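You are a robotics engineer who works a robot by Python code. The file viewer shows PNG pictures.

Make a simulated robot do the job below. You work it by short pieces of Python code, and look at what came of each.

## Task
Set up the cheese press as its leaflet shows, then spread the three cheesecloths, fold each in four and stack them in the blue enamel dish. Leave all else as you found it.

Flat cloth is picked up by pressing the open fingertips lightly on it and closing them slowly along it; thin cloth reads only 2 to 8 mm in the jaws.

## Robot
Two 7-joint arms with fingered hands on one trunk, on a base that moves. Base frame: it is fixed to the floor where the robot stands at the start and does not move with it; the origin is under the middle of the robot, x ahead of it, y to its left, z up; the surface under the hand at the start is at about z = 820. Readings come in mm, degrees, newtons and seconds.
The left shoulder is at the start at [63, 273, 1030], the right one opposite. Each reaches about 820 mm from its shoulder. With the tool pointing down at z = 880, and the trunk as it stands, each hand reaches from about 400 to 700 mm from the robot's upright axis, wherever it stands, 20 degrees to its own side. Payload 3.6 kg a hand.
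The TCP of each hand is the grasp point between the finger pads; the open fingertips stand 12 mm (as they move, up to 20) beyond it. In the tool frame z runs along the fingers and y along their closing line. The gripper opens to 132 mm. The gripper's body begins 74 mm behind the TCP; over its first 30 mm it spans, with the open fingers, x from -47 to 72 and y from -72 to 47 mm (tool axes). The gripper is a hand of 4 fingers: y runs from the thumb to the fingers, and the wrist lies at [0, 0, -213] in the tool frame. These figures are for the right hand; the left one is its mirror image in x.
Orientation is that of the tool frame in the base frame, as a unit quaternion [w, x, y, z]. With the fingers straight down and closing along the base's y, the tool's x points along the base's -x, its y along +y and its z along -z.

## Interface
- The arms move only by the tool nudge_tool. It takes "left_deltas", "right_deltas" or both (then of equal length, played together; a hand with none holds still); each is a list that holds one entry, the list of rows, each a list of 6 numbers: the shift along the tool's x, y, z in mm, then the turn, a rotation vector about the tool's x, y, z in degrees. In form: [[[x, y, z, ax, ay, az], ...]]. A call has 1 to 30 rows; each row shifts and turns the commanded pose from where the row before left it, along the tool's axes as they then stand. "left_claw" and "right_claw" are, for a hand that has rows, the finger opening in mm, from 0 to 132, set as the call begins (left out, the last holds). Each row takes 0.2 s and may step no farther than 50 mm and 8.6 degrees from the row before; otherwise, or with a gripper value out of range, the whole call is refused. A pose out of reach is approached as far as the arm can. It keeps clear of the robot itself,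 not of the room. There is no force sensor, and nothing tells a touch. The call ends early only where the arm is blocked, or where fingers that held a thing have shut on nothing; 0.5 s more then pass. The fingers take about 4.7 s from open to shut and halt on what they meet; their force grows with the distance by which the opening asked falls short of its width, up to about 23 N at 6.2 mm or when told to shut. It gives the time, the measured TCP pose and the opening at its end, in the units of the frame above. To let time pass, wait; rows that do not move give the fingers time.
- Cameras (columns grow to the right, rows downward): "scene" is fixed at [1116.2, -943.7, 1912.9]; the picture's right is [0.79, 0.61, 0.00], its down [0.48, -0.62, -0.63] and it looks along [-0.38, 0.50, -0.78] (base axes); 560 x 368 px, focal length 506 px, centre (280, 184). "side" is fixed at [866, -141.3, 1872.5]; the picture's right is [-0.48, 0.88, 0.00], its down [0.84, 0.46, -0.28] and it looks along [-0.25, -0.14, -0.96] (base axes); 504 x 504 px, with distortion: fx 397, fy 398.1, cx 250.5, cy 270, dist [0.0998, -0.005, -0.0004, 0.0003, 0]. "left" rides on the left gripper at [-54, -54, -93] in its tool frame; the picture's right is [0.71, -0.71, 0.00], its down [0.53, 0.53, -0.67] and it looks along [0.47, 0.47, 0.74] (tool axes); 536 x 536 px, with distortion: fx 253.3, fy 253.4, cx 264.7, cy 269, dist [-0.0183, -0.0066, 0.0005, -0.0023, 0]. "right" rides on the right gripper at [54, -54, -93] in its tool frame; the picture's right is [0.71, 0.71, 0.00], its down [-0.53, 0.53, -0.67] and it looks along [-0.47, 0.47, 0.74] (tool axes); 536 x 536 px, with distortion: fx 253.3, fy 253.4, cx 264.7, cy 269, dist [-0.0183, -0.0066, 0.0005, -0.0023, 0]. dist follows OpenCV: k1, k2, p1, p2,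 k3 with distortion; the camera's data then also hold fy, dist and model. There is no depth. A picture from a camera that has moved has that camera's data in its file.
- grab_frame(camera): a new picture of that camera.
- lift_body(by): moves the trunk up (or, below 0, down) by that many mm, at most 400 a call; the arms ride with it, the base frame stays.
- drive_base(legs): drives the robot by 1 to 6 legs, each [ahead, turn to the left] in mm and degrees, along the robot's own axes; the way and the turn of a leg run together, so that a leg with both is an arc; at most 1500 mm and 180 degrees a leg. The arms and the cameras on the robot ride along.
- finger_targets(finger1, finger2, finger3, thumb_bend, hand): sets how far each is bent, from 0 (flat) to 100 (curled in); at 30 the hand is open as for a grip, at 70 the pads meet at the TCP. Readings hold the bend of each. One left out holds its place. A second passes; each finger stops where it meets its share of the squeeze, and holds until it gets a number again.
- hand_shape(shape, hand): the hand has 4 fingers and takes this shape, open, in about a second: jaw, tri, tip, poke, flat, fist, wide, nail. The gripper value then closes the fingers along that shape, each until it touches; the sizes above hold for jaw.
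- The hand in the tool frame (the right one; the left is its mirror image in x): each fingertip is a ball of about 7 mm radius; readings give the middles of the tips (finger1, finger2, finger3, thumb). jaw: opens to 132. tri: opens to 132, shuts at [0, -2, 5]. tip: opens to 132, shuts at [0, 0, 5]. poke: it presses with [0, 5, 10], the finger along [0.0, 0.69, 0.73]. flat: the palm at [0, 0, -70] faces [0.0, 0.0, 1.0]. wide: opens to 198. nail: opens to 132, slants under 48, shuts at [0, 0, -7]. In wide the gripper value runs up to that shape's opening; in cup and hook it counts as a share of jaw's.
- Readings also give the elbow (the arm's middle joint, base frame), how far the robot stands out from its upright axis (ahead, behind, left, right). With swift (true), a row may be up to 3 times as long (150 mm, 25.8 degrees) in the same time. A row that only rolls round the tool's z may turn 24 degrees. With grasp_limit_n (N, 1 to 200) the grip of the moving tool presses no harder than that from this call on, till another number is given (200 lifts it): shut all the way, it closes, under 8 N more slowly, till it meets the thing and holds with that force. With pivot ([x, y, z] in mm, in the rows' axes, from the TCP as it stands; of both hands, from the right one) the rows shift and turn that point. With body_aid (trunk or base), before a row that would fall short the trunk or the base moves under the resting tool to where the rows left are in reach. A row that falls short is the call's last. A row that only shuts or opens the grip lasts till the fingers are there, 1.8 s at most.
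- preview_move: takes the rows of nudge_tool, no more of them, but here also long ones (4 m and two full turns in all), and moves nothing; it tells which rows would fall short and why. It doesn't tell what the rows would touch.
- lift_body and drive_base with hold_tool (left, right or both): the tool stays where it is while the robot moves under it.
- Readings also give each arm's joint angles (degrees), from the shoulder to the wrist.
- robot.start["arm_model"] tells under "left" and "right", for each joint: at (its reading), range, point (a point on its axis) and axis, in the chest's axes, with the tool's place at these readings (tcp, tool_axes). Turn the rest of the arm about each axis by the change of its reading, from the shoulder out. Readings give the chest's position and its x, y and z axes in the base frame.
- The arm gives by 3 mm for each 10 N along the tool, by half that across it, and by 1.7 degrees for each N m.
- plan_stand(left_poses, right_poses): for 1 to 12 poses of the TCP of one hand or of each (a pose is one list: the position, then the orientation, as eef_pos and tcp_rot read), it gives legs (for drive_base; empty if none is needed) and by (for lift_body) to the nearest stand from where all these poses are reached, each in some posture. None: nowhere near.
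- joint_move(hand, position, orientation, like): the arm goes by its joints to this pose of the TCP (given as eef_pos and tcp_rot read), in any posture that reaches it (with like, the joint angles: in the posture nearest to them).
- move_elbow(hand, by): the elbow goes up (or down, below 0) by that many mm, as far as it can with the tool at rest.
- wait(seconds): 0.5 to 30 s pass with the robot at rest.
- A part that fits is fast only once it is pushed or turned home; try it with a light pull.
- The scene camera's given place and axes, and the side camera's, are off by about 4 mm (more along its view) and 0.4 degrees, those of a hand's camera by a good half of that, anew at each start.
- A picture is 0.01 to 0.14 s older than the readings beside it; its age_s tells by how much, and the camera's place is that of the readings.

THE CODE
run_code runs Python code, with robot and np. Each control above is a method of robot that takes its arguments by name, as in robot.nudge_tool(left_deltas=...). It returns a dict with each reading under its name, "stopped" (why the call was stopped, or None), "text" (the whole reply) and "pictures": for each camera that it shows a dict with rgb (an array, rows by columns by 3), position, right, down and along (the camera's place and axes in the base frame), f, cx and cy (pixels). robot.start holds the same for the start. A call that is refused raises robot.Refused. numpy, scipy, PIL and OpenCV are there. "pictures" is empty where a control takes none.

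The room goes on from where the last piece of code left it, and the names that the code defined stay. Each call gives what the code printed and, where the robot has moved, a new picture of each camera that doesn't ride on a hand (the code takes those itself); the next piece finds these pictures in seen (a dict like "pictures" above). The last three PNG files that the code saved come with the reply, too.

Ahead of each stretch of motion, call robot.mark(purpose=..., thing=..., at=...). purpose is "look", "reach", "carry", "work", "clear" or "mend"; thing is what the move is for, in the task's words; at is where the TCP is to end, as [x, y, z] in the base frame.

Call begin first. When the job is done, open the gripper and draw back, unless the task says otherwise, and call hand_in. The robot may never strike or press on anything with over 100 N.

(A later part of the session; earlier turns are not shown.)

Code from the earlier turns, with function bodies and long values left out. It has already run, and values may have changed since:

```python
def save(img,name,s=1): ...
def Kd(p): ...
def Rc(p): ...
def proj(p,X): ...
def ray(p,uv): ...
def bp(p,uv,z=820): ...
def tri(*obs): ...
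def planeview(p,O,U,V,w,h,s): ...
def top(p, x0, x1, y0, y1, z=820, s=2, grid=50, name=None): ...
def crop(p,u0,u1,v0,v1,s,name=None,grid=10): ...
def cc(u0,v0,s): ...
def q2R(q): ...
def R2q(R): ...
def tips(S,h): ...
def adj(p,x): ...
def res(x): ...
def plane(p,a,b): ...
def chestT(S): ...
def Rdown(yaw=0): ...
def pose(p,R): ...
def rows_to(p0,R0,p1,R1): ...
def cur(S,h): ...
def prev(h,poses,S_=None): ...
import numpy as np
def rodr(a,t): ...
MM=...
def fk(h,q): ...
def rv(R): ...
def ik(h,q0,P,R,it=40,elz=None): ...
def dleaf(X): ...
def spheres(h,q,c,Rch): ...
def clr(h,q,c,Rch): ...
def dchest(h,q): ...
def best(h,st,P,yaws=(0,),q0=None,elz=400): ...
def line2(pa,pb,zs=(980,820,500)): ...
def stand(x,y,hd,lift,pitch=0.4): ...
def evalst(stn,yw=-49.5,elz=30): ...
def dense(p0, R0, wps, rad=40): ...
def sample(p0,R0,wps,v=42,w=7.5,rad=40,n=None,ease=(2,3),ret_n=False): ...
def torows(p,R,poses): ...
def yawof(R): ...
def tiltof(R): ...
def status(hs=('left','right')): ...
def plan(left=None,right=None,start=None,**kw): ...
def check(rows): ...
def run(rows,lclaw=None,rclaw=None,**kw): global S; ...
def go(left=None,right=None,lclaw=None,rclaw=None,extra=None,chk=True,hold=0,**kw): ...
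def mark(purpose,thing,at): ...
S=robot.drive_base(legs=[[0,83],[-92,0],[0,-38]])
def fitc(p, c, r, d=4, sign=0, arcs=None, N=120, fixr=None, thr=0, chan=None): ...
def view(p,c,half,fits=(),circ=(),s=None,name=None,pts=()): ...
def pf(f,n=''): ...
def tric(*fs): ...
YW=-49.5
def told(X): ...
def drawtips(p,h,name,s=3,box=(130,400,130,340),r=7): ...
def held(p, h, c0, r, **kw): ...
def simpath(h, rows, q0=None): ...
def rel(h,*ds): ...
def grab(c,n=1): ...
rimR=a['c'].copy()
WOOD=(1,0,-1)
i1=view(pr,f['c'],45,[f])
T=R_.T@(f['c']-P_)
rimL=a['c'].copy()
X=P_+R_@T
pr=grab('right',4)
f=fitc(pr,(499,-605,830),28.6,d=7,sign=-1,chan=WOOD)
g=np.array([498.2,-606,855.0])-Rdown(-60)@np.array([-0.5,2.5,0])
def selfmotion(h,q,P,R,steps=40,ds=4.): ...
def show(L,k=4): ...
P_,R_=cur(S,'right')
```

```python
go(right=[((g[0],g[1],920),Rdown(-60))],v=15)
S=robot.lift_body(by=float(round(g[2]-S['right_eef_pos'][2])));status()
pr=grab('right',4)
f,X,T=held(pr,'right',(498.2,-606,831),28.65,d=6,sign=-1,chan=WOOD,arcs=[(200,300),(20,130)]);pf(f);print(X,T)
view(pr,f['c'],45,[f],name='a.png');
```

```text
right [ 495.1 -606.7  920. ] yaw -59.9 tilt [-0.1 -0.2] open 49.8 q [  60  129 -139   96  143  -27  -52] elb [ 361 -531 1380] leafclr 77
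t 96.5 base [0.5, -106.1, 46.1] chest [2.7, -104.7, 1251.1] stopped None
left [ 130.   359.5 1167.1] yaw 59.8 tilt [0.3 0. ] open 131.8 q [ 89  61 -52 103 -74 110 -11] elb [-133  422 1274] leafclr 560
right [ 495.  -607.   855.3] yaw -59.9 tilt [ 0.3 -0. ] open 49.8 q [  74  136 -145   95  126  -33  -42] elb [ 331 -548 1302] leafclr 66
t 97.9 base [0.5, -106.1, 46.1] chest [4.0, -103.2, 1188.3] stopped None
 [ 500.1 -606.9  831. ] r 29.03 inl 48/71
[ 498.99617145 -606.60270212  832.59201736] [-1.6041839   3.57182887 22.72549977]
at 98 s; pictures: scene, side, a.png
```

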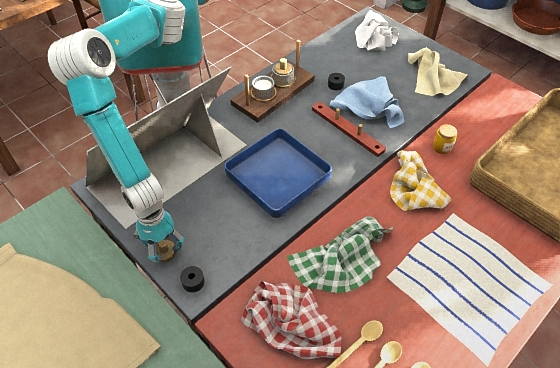

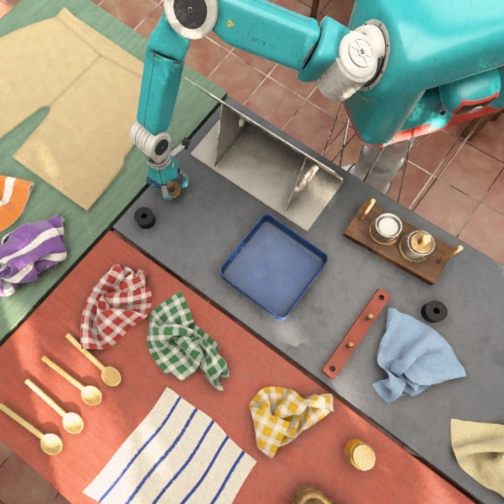

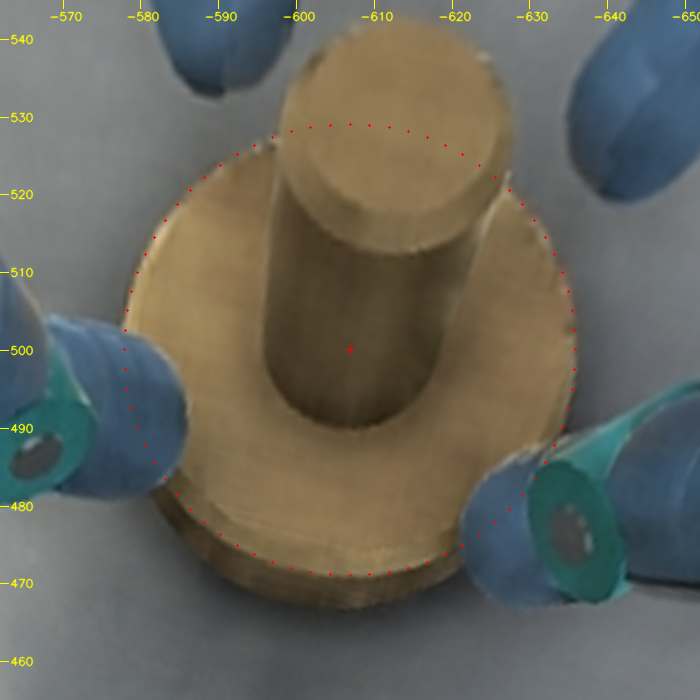

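```python
go(right=rel('right',(0,0,0)),n=1,hold=2,rclaw=0,extra=dict(grasp_limit_n=8),chk=False)
pr=grab('right',4);P_,R_=cur(S,'right')
c0=P_+R_@np.array([-0.7,4.8,0]);c0[2]=832.3
f=fitc(pr,c0,28.6,d=2,sign=-1,chan=WOOD,arcs=[(105,235)],fixr=28.6);pf(f)
T=R_.T@(f['c']-P_);print(T)
assert 8<S['right_opening']<22
dX=Rdown(YW)@T;t=rimR[:2]-dX[:2]
mark('carry','follower',(t[0],t[1],912))
S=robot.lift_body(by=65);status(['right']);P_,R_=cur(S,'right')
wp=[((565,-490,975),Rdown(-58),70),((555,-50,1015),Rdown(YW),110),((t[0],t[1],1015),Rdown(YW),25),((t[0],t[1],935),None)]
rows=plan(right=wp,v=40);sp=simpath('right',rows['right']);print(sp)
assert min(a for a,b in sp[0])>20
go(right=wp,v=40)
pr=grab('right',4);save(pr['rgb'],'r.png',2)
P_,R_=cur(S,'right');X=P_+R_@T
a=fitc(pr,rimR,34,d=4,sign=-1,arcs=[(135,220)],fixr=34,N=240);pf(a);print(X)
save(np.hstack([view(pr,rimR,50,[a]),view(pr,X,45,circ=[(X,28.6),(X-[0,0,8],28.6),(X+[0,0,31],11)])]),'a.png')
```

```text
right [ 495.5 -606.8  854.8] yaw -59.9 tilt [ 0.3 -0. ] open 17.0 q [  74  136 -145   95  126  -33  -42] elb [ 331 -548 1301] leafclr 66
t 100.0 base [0.5, -106.1, 46.1] chest [4.2, -103.1, 1188.2] stopped None
 [ 497.3 -606.4  832.3] r 28.60 inl 43/44
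[-0.5339448   1.67942808 22.5078108 ]
right [ 495.4 -606.5  920. ] yaw -60.0 tilt [ 0.3 -0.2] open 17.0 q [  77  138 -145   95  120  -36  -38] elb [ 319 -556 1359] leafclr 78
t 101.4 base [0.5, -106.1, 46.1] chest [2.9, -104.5, 1252.4] stopped None
([(81, 0), (85, 0), (93, 0), (101, 0), (105, 0), (104, 0), (99, 0), (93, 0), (88, 0), (83, 0), (78, 0), (74, 0), (81, 0), (98, 0), (114, 0), (128, 0), (132, 0), (125, 0), (123, 0), (130, 0), (136, 0), (120, 0), (107, 0), (101, 0)], array([ 76.,  52., -93., 131.,  71., -72., 103.]))
right [333.2 -11.  934.8] yaw -49.5 tilt [-0.2 -0.2] open 17.0 q [ 69  52 -86 131  70 -78 101] elb [ 534 -207 1221] leafclr 88
t 106.6 base [0.5, -106.1, 46.1] chest [3.1, -104.4, 1253.4] stopped None
 [334.  -10.1 889.6] r 34.00 inl 57/57
[334.74571317 -10.37940743 912.2848327 ]
at 107 s; pictures: scene, side, r.png, a.png
```

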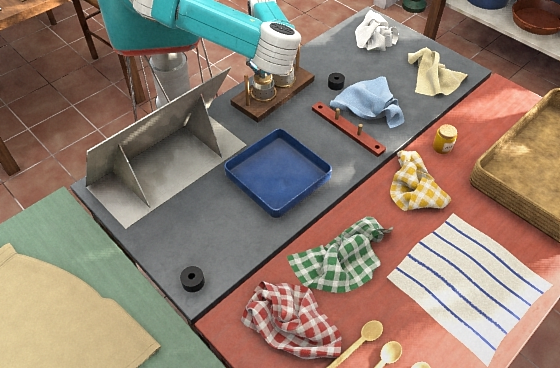

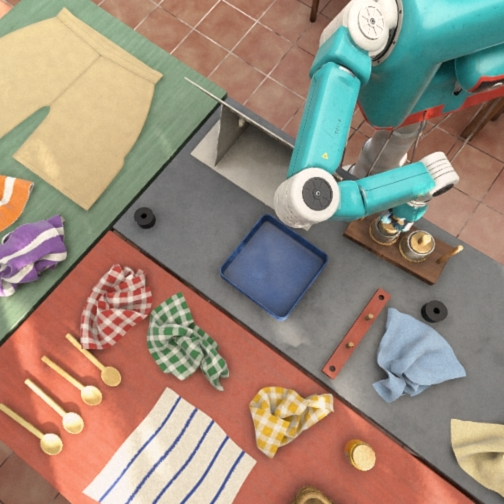

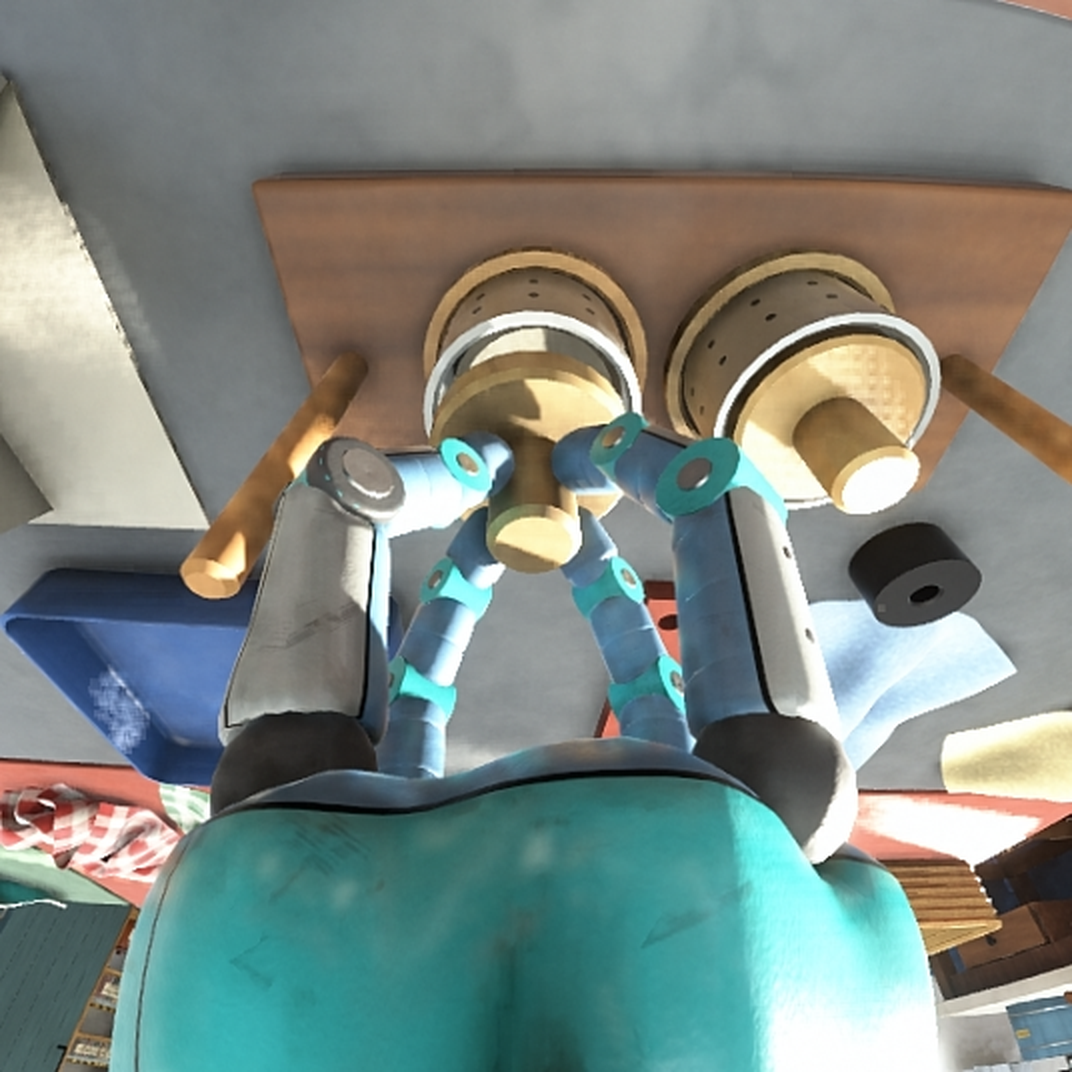

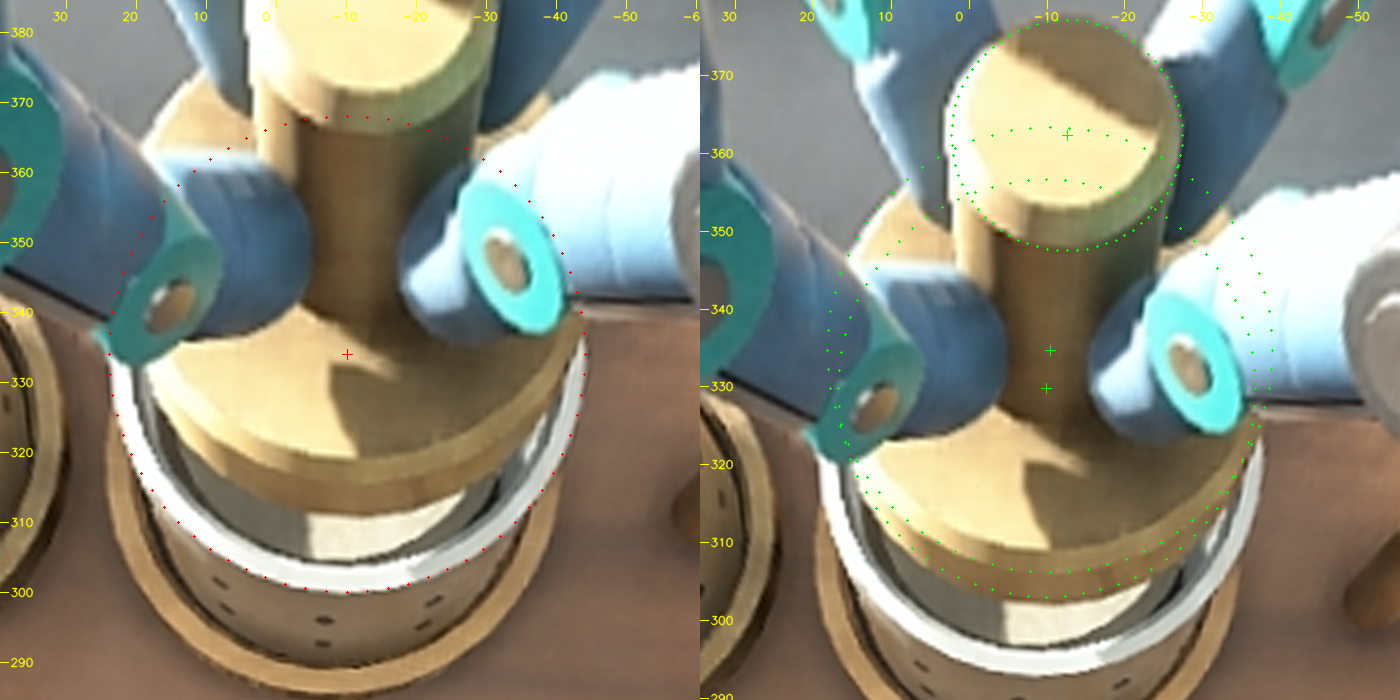

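```python
rimR=a['c'].copy();d=rimR-X
go(right=rel('right',(d[0],d[1],-7),(d[0],d[1],889.0-X[2])),v=6,chk=False)
pr=grab('right',4);P_,R_=cur(S,'right');X=P_+R_@T;print(X)
i1=view(pr,rimR,50,circ=[(rimR,34)])
assert X[2]<891.5
mark('clear','follower',(P_[0],P_[1],1000))
go(right=rel('right',(0,0,0)),n=1,hold=1,rclaw=50,chk=False)
pr=grab('right',4)
save(np.hstack([i1,view(pr,rimR,50,circ=[(rimR,34)])]),'b.png')
bc=np.array([618,40,836.])
wp=[((P_[0],P_[1],1010),None,25),((bc[0]-20,bc[1],990),Rdown(25),60),((bc[0],bc[1],925),Rdown(36))]
mark('reach','pressing bar',(bc[0],bc[1],834))
go(right=wp,rclaw=84)
pr=grab('right',4);save(pr['rgb'],'r.png',2)
view(pr,bc,150,name='a.png',s=4);
```

```text
right [332.3 -10.6 912.7] yaw -49.5 tilt [-0.2 -0.2] open 17.0 q [ 67  50 -88 129  67 -77 100] elb [ 531 -206 1206] leafclr 75
t 108.5 base [0.5, -106.1, 46.1] chest [3.1, -104.4, 1253.4] stopped None
[333.84571317  -9.97940743 890.1848327 ]
right [332.3 -10.6 912.9] yaw -49.5 tilt [-0.2 -0.2] open 49.3 q [ 67  50 -88 129  67 -77 100] elb [ 531 -206 1206] leafclr 76
t 110.0 base [0.5, -106.1, 46.1] chest [3.1, -104.4, 1253.4] stopped None
right [617.9  39.6 925.4] yaw 36.0 tilt [0.1 0.4] open 83.5 q [ 69  56 -81  76  89 -71 -46] elb [ 538 -226 1230] leafclr 105
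t 114.0 base [0.5, -106.1, 46.1] chest [3.1, -104.4, 1252.9] stopped None
at 114 s; pictures: scene, side, b.png, r.png, a.png
```

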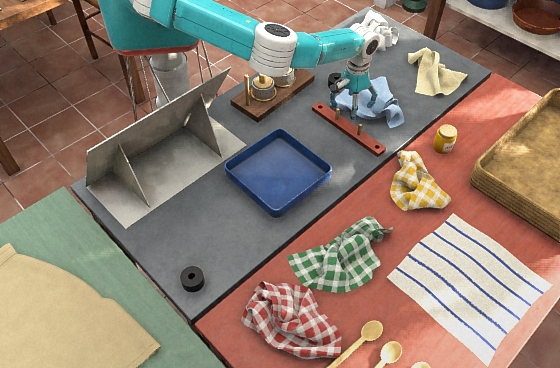

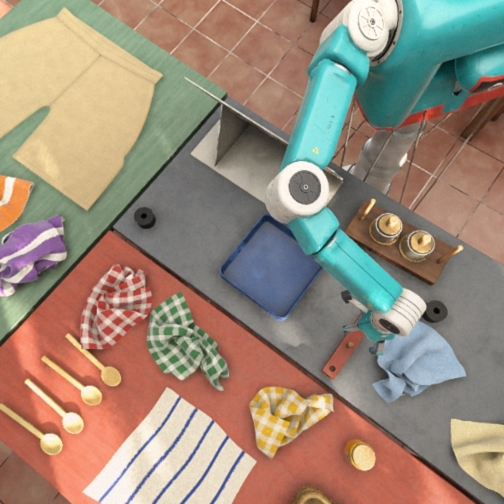

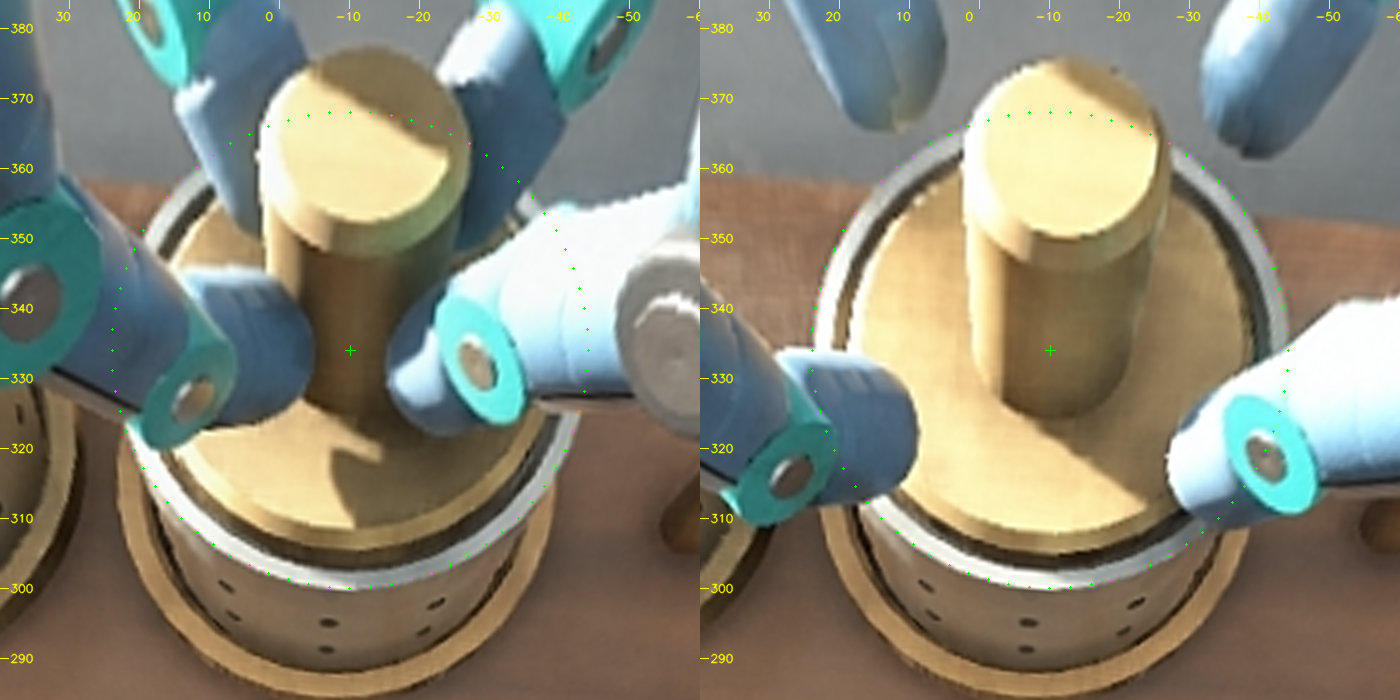

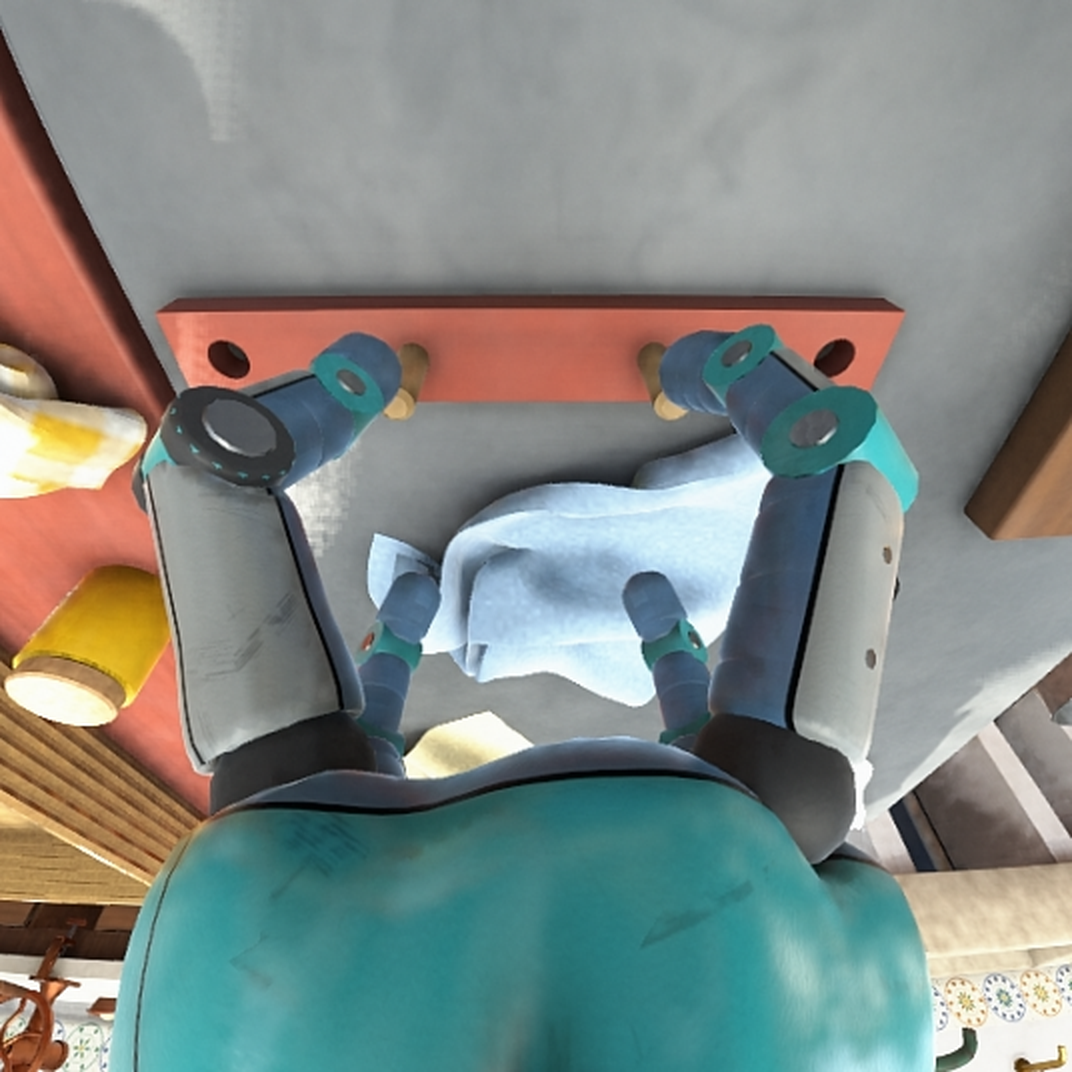

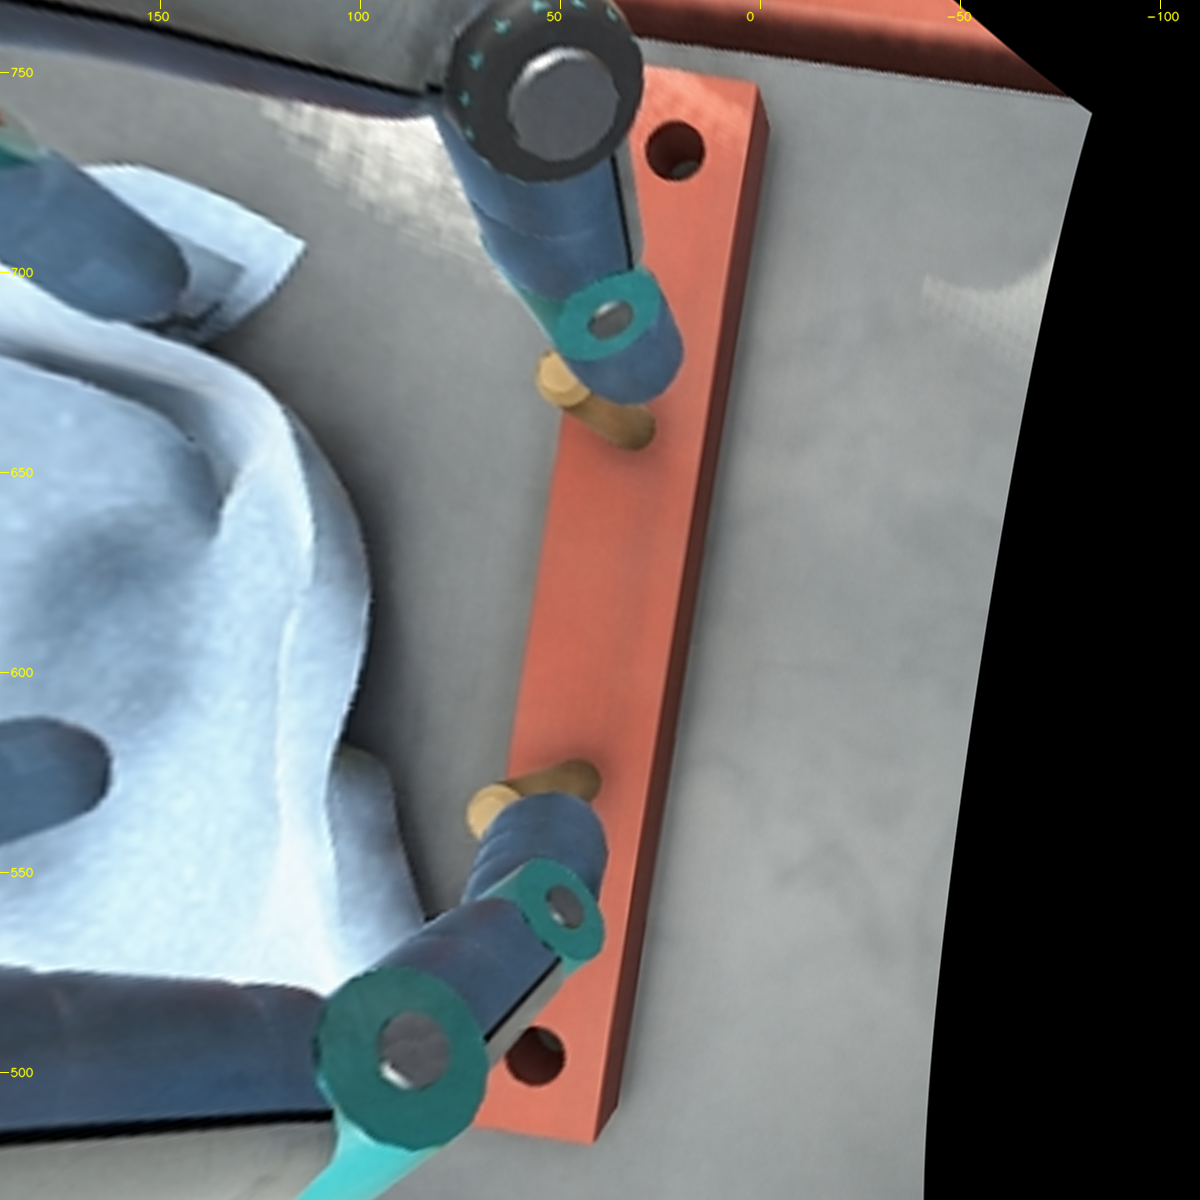

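```python
h1=fitc(pr,(730.5,21.3,836),7.4,d=2,sign=1);h2=fitc(pr,(504,56.2,836),7.4,d=2,sign=1);pf(h1);pf(h2)
k=230/np.linalg.norm(h1['c']-h2['c']);cam=pr['position'];H1=cam+(h1['c']-cam)*k;H2=cam+(h2['c']-cam)*k
bc=(H1+H2)/2;ang=np.degrees(np.arctan2(*(H1-H2)[[1,0]]));print(bc,ang)
g=np.array([bc[0],bc[1],bc[2]-1.0])
go(right=[((g[0],g[1],880),Rdown(ang+45),10),(g,None)],v=25)
pr=grab('right',4);save(pr['rgb'],'r.png',2)
view(pr,bc,150,name='a.png',s=4,circ=[(H1,7.4),(H2,7.4)]);
```

```text
[730.2  21.2 836. ] r 7.50 inl 120/120
 [503.8  56.1 836. ] r 7.41 inl 104/120
[617.06688491  38.93843986 835.23211779] -8.768517637805
right [617.1  38.7 833. ] yaw 36.5 tilt [-0.1 -0.3] open 83.5 q [ 62  47 -84  63  87 -64 -51] elb [ 523 -202 1179] leafclr 71
t 115.6 base [0.5, -106.1, 46.1] chest [3.3, -104.3, 1252.7] stopped None
at 116 s; pictures: scene, side, r.png, a.png
```

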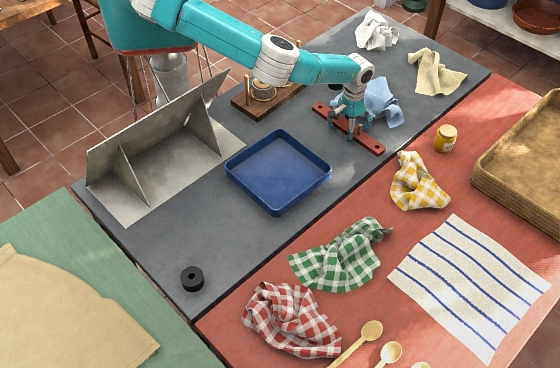

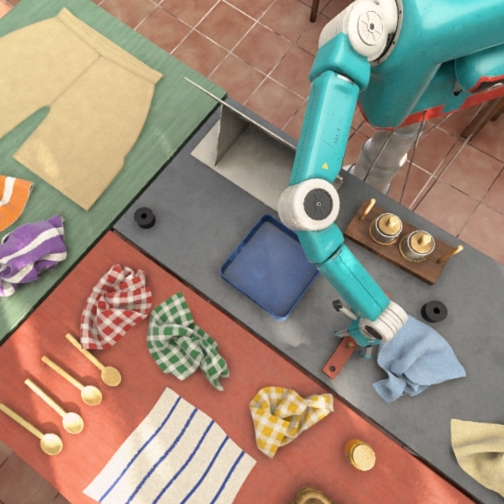

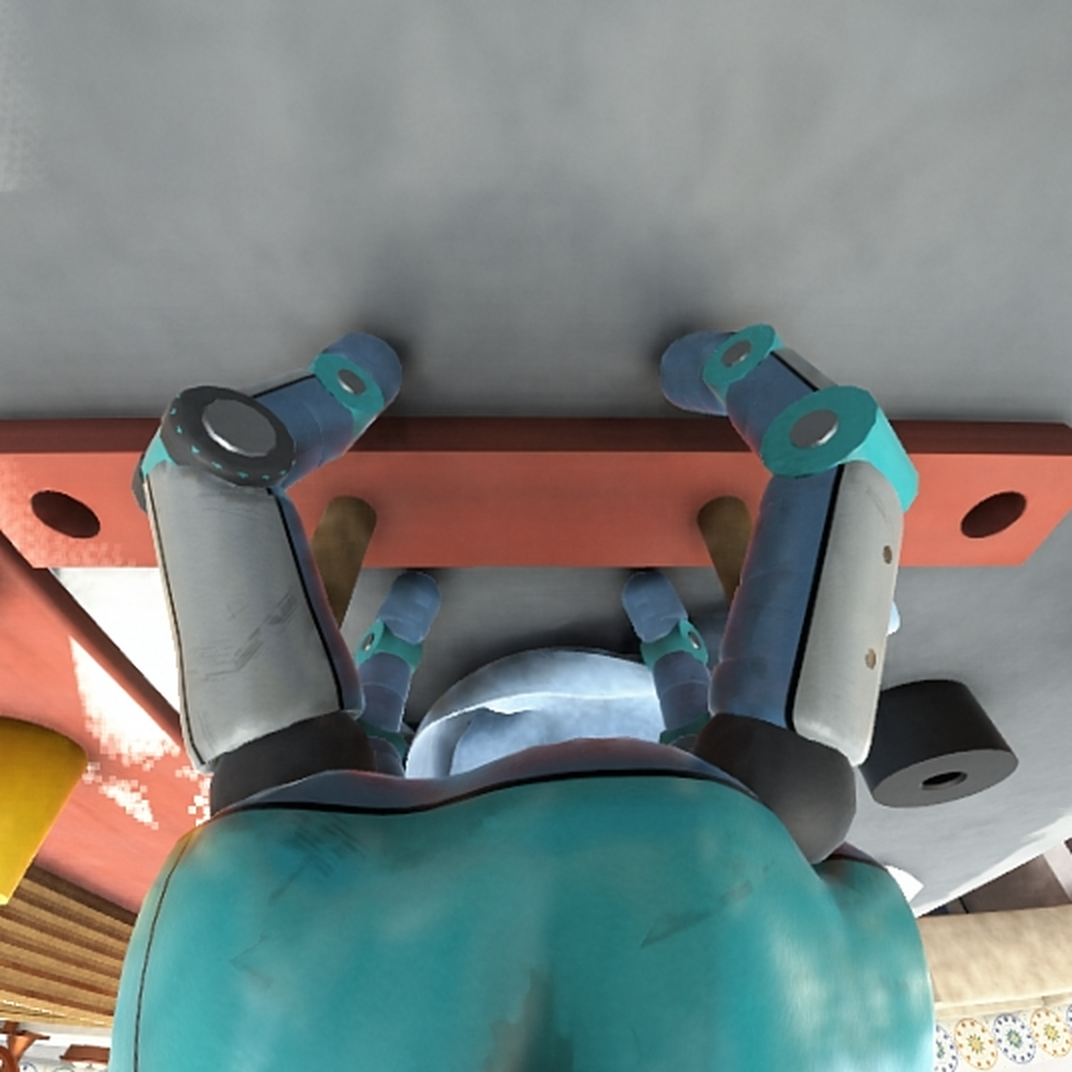

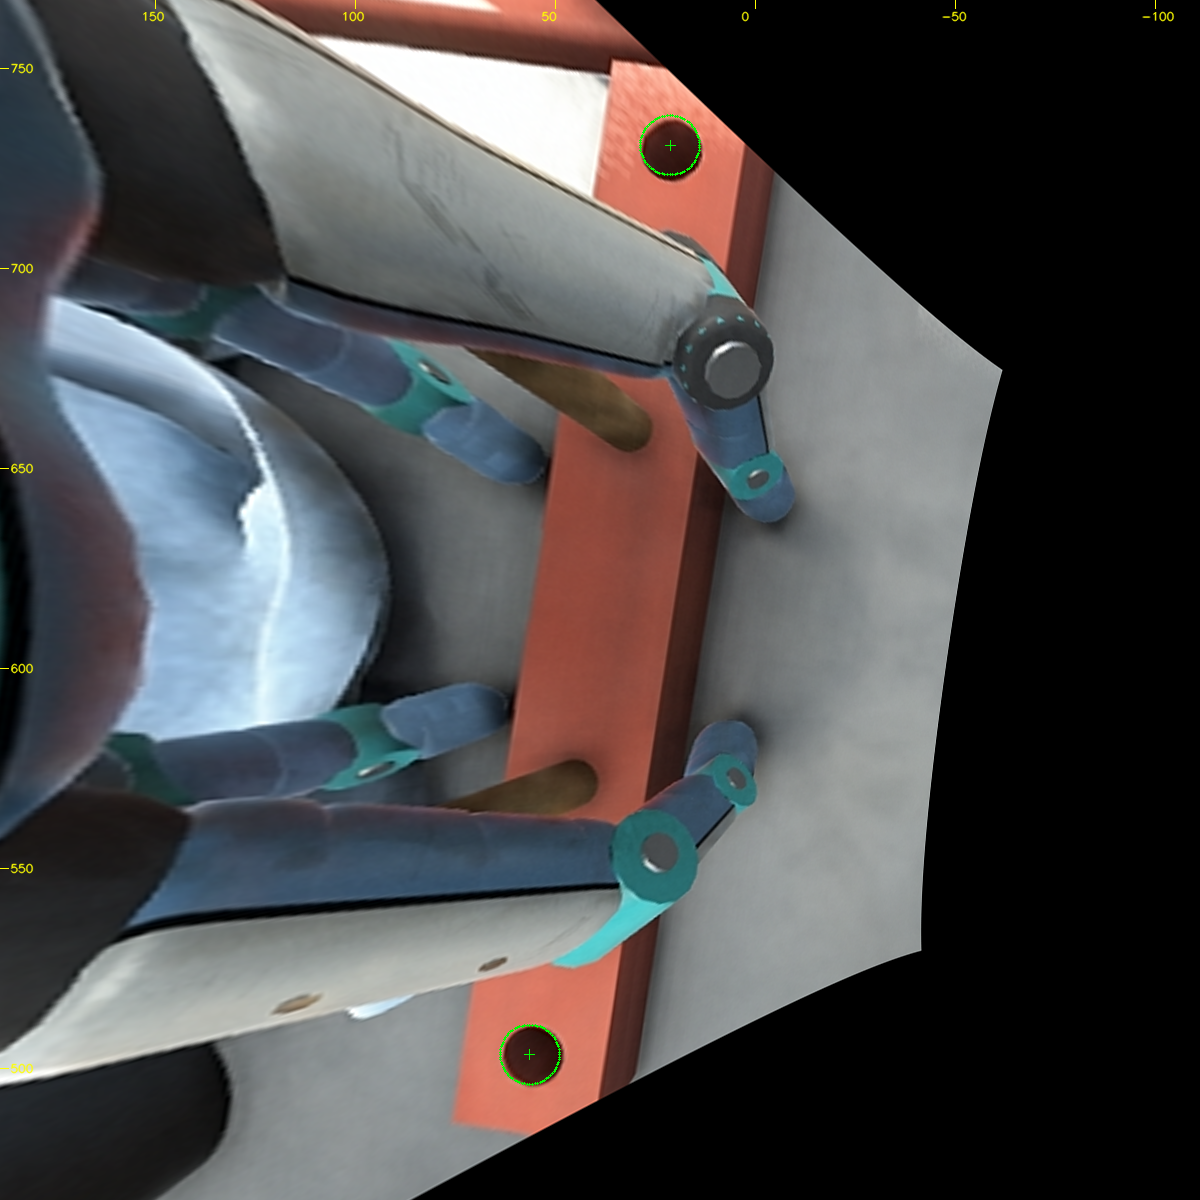

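```python
go(right=rel('right',(0,0,0.5)),n=1,hold=3,rclaw=0,extra=dict(grasp_limit_n=14),chk=False)
print(S['right_fingertips'])
pr=grab('right',4);save(pr['rgb'],'r.png',2)
def holes(pr,A,B,d=3):
    h1=fitc(pr,A,7.4,d=d,sign=1);h2=fitc(pr,B,7.4,d=d,sign=1);pf(h1);pf(h2)
    k=230/np.linalg.norm(h1['c']-h2['c']);cam=pr['position'];return cam+(h1['c']-cam)*k,cam+(h2['c']-cam)*k
H1,H2=holes(pr,H1,H2,4);P_,R_=cur(S,'right');T1=R_.T@(H1-P_);T2=R_.T@(H2-P_);print(T1,T2,(T1+T2)/2,np.degrees(np.arctan2(*(T1-T2)[[1,0]])))
view(pr,bc,150,name='a.png',s=4,circ=[(H1,7.4),(H2,7.4)]);
```

```text
right [617.   38.7 834.3] yaw 36.5 tilt [-0.1 -0.1] open 51.4 q [ 63  47 -84  64  87 -64 -51] elb [ 524 -203 1180] leafclr 72
t 118.6 base [0.5, -106.1, 46.1] chest [3.4, -104.3, 1252.7] stopped None
[[31.3, 0.5, 5.1], [0.3, 31.0, 5.5], [-29.8, -0.1, 3.9], [0.4, -31.6, 5.4]]
 [731.5  24.2 835.2] r 7.71 inl 120/120
 [500.7  58.5 835.2] r 7.58 inl 120/120
[-81.52105326 -79.32875734  -2.38150714] [81.35324382 83.06558233 -2.17707252] [-0.08390472  1.86841249 -2.27928983] -135.08454400809643
at 119 s; pictures: scene, side, r.png, a.png
```

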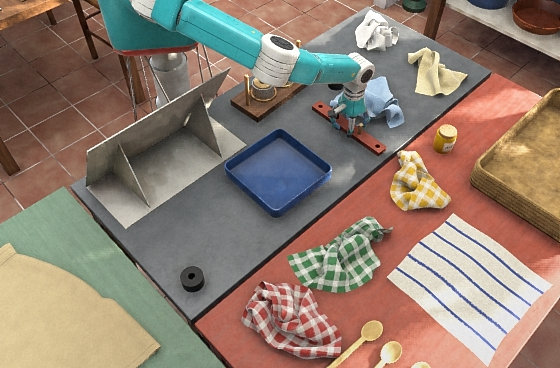

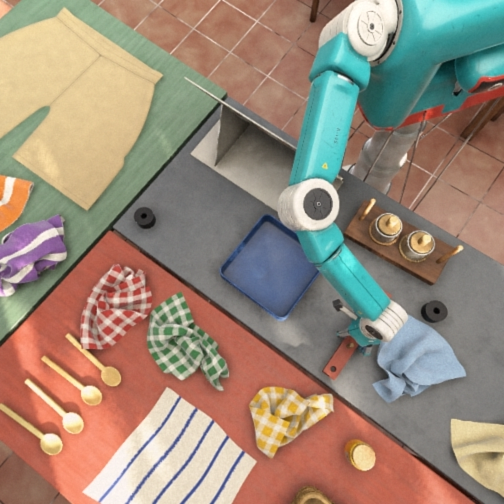

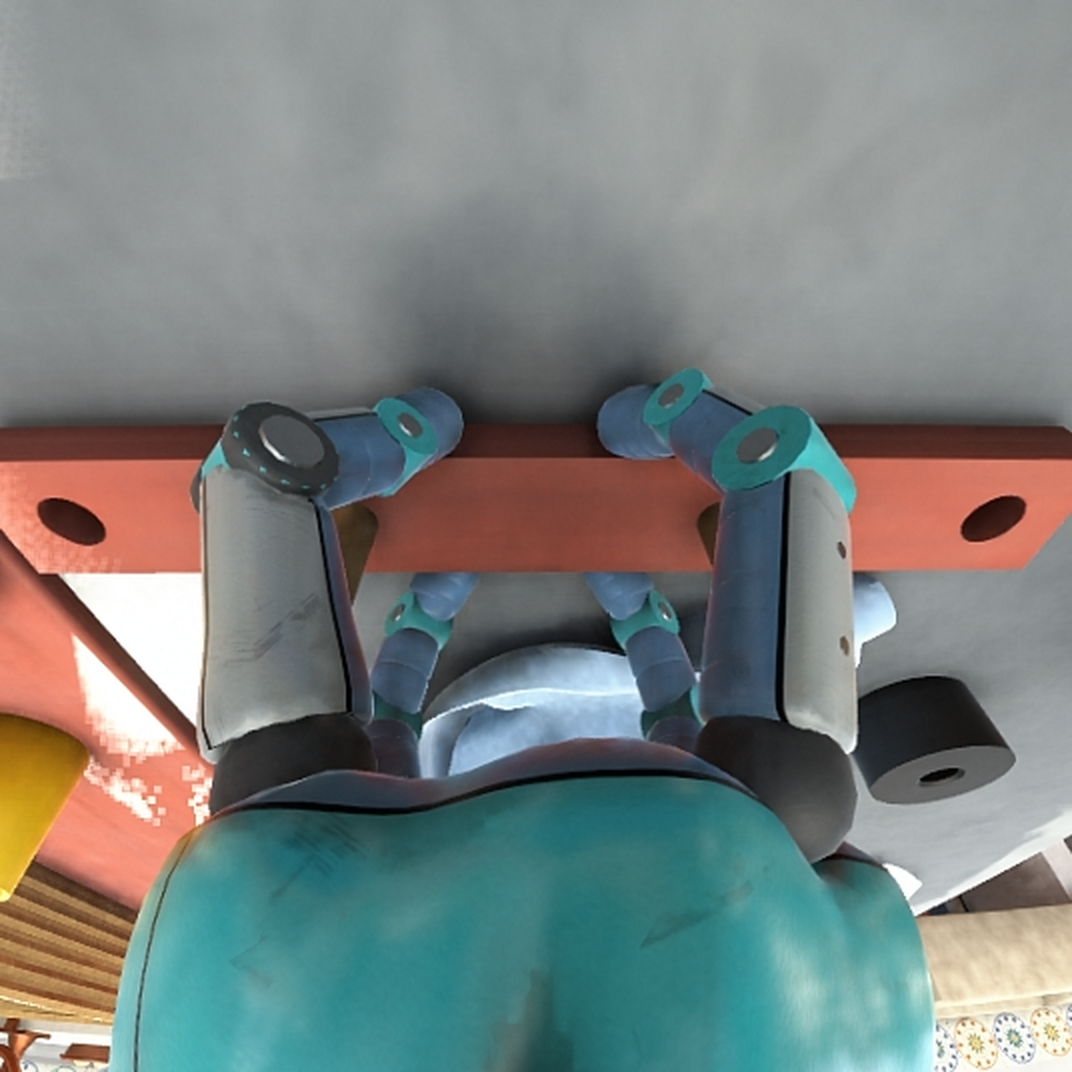

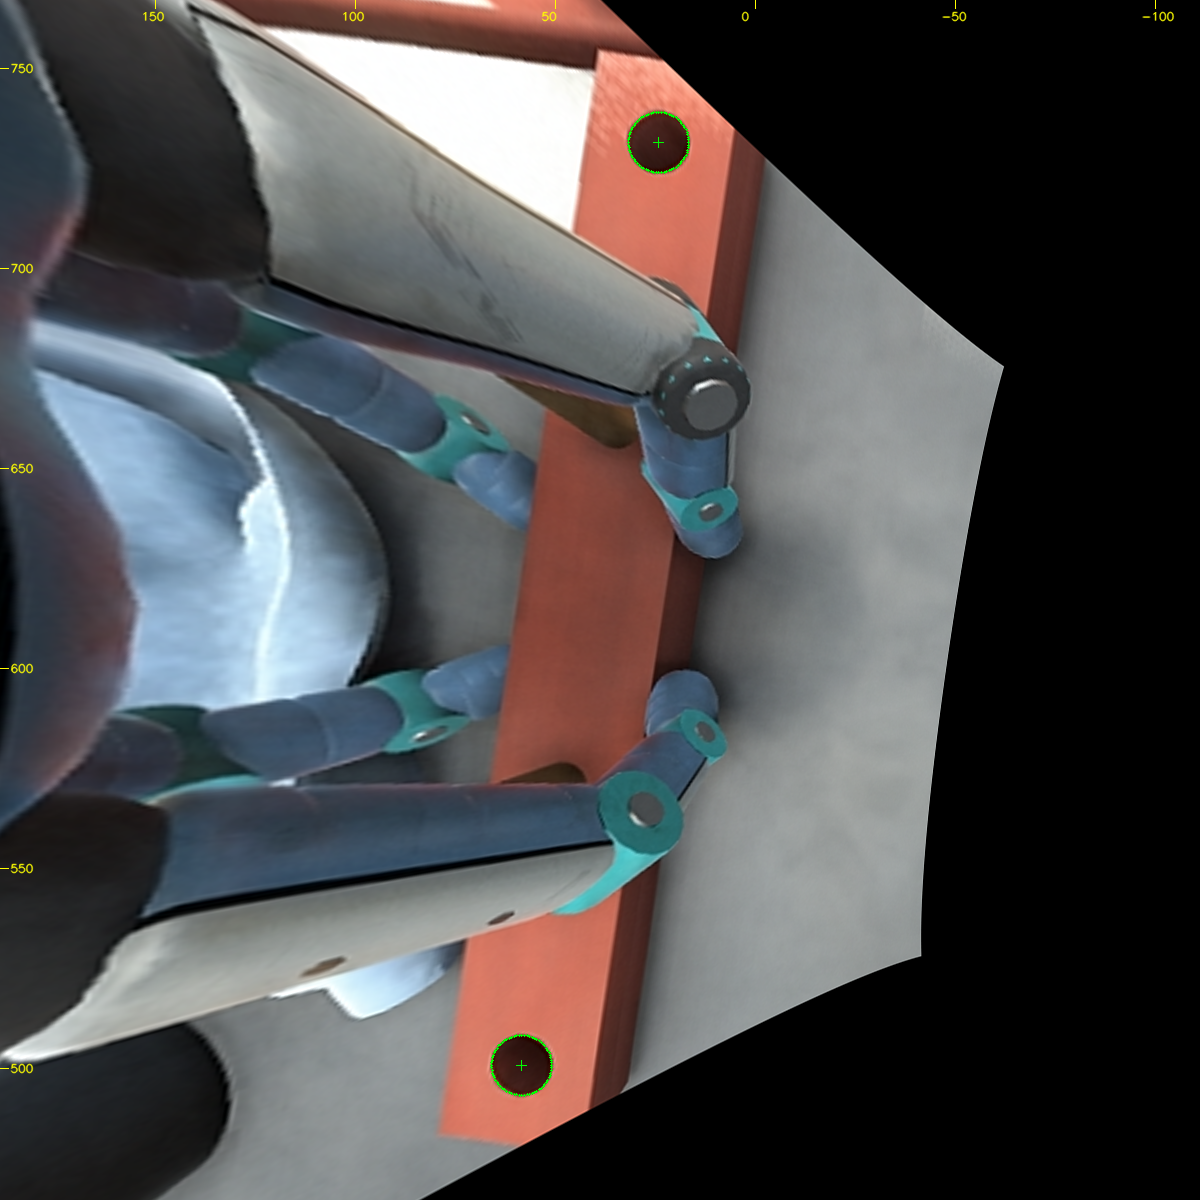

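```python
pc=(rimL+rimR)/2
mark('carry','pressing bar',(pc[0]-1,pc[1],938))
wp=[((P_[0],P_[1],930),None,40),((480,36,1020),Rdown(-20),60),((pc[0]+13,pc[1]-2,1015),Rdown(-49.2))]
go(right=wp,v=36,w=7)
pr=grab('right',4);save(pr['rgb'],'r.png',2)
P_,R_=cur(S,'right')
H1,H2=holes(pr,P_+R_@T1,P_+R_@T2,3);T1=R_.T@(H1-P_);T2=R_.T@(H2-P_);print(T1,T2)
u=np.array([np.cos(np.radians(85.7)),np.sin(np.radians(85.7)),0])
QR=pc-115*u;QL=pc+115*u;QR[2]=QL[2]=960
save(np.hstack([view(pr,QL,20),view(pr,QR,20)]),'a.png')
```

```text
right [ 350.6   33.9 1015.7] yaw -49.3 tilt [-0.1  0. ] open 51.4 q [ 80  52 -80 126  86 -81  95] elb [ 533 -187 1277] leafclr 132
t 122.7 base [0.5, -106.1, 46.1] chest [3.1, -104.4, 1255.0] stopped None
 [ 343.3  -78.8 1018. ] r 7.53 inl 120/120
 [ 360.4  150.  1018. ] r 7.48 inl 120/120
[-81.00129389 -79.04882045  -2.14677145] [81.69995326 83.51889629 -1.9426882 ]
at 123 s; pictures: scene, side, r.png, a.png
```

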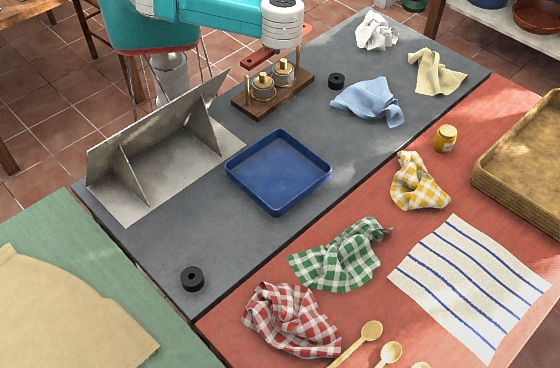

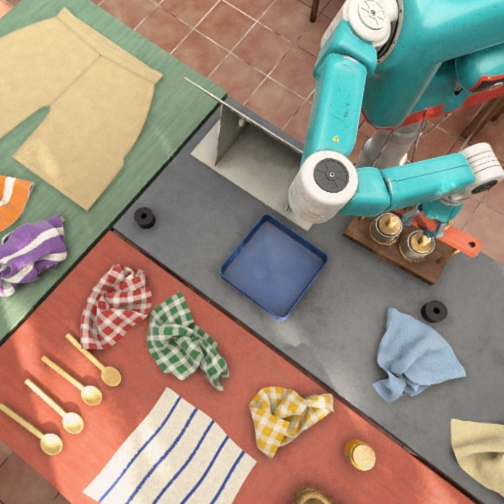

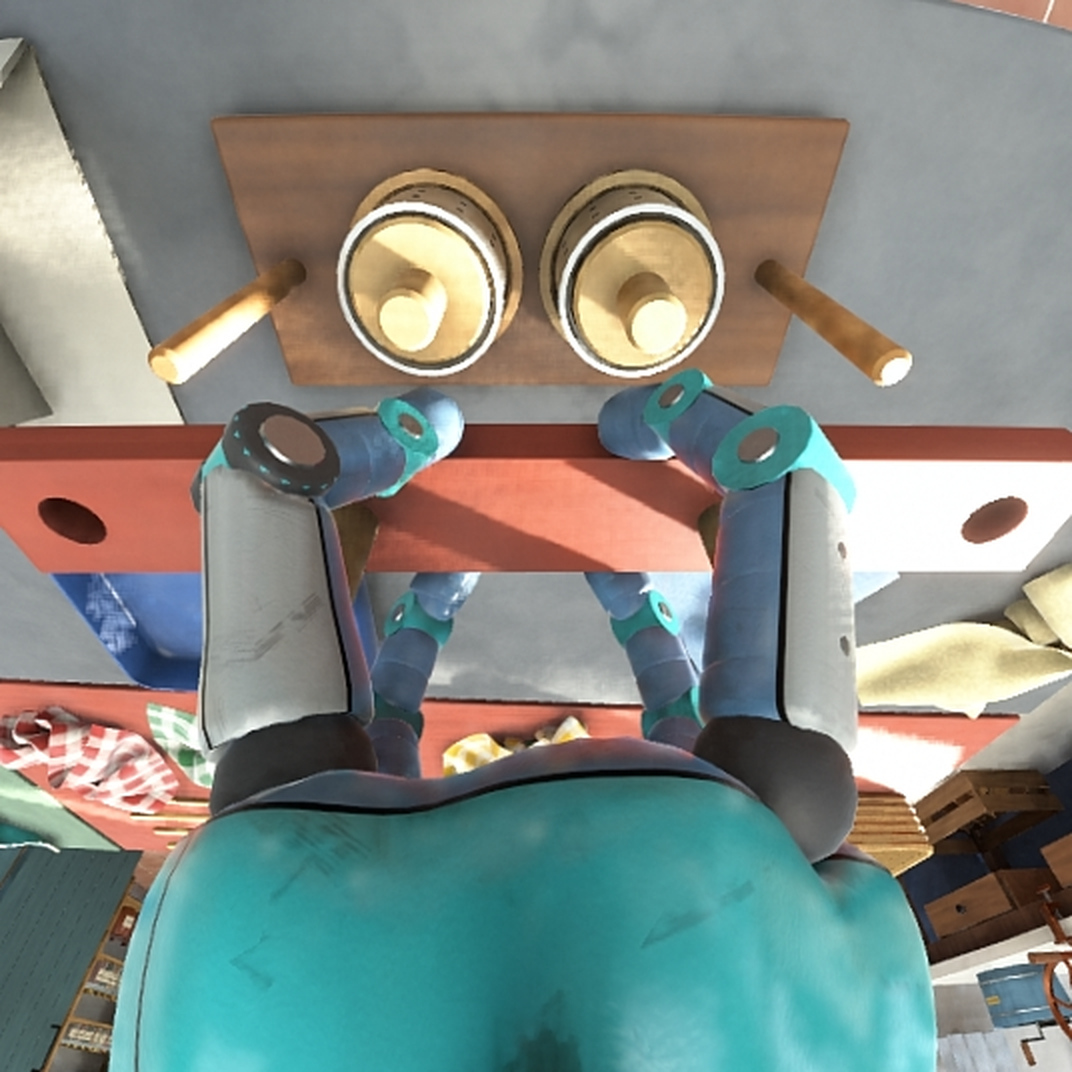

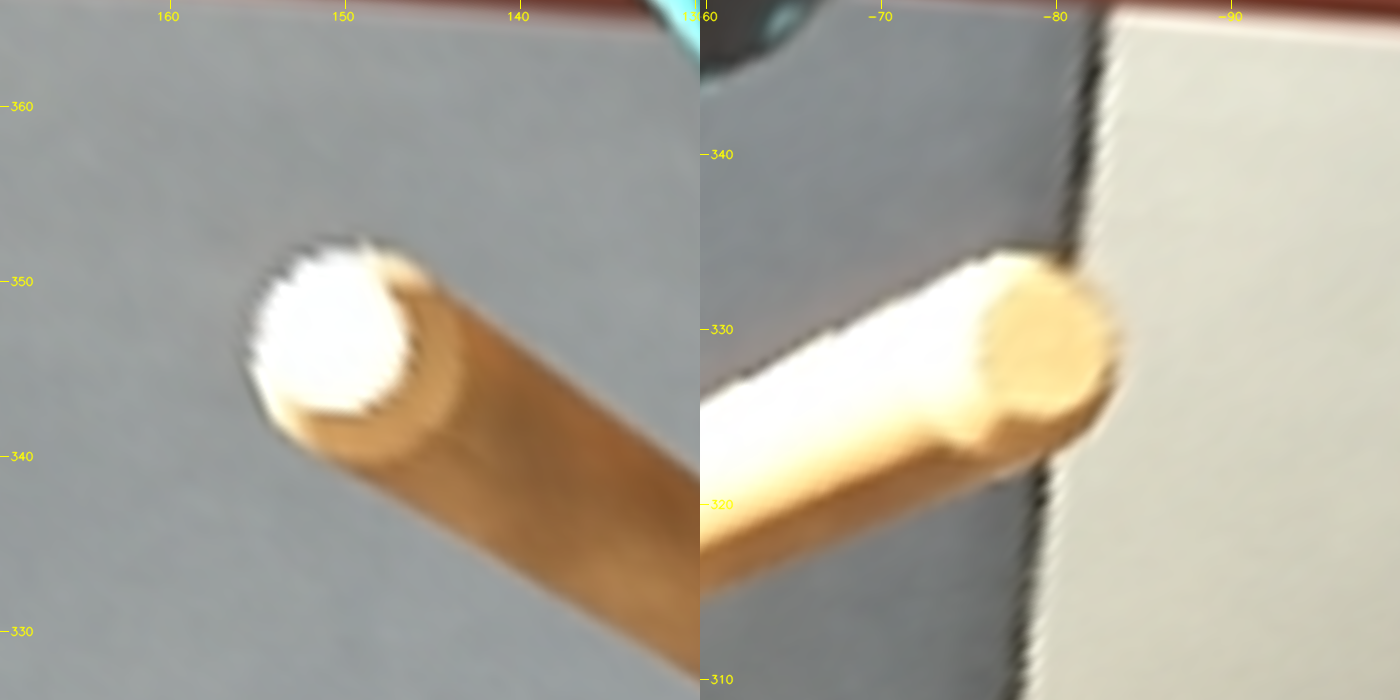

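```python
QL=np.array([346.45,150.3,960.3]);QR=np.array([328.9,-79.1,960.3])
d=(QL+QR)/2-(H1+H2)/2;print(d)
go(right=rel('right',(d[0],d[1],-22),(d[0],d[1],980-P_[2])),v=12,chk=False)
pr=grab('right',4);save(pr['rgb'],'r.png',2)
P_,R_=cur(S,'right')
H1,H2=holes(pr,P_+R_@T1,P_+R_@T2,3);print(H1,H2)
def postview(Q,H):
    Hh=H.copy();Hh[2]=Q[2]
    return view(pr,Q,22,circ=[(Hh-[0,0,k],6) for k in(2,10,20,30)]+[(H,7.5)])
save(np.hstack([postview(QL,H2),postview(QR,H1)]),'a.png')
```

```text
[-1.43949621e+01 -2.09524347e-02 -5.74434970e+01]
right [336.   33.6 979.8] yaw -49.3 tilt [-0.2  0.1] open 51.2 q [ 77  49 -83 125  80 -79  98] elb [ 529 -176 1252] leafclr 117
t 124.4 base [0.5, -106.1, 46.1] chest [3.1, -104.4, 1255.1] stopped None
 [329.1 -79.3 981.8] r 7.54 inl 120/120
 [345.7 150.  981.9] r 7.50 inl 120/120
[329.17499897 -79.36495157 981.72898742] [345.75111214 150.03692056 981.84533594]
at 124 s; pictures: scene, side, r.png, a.png
```

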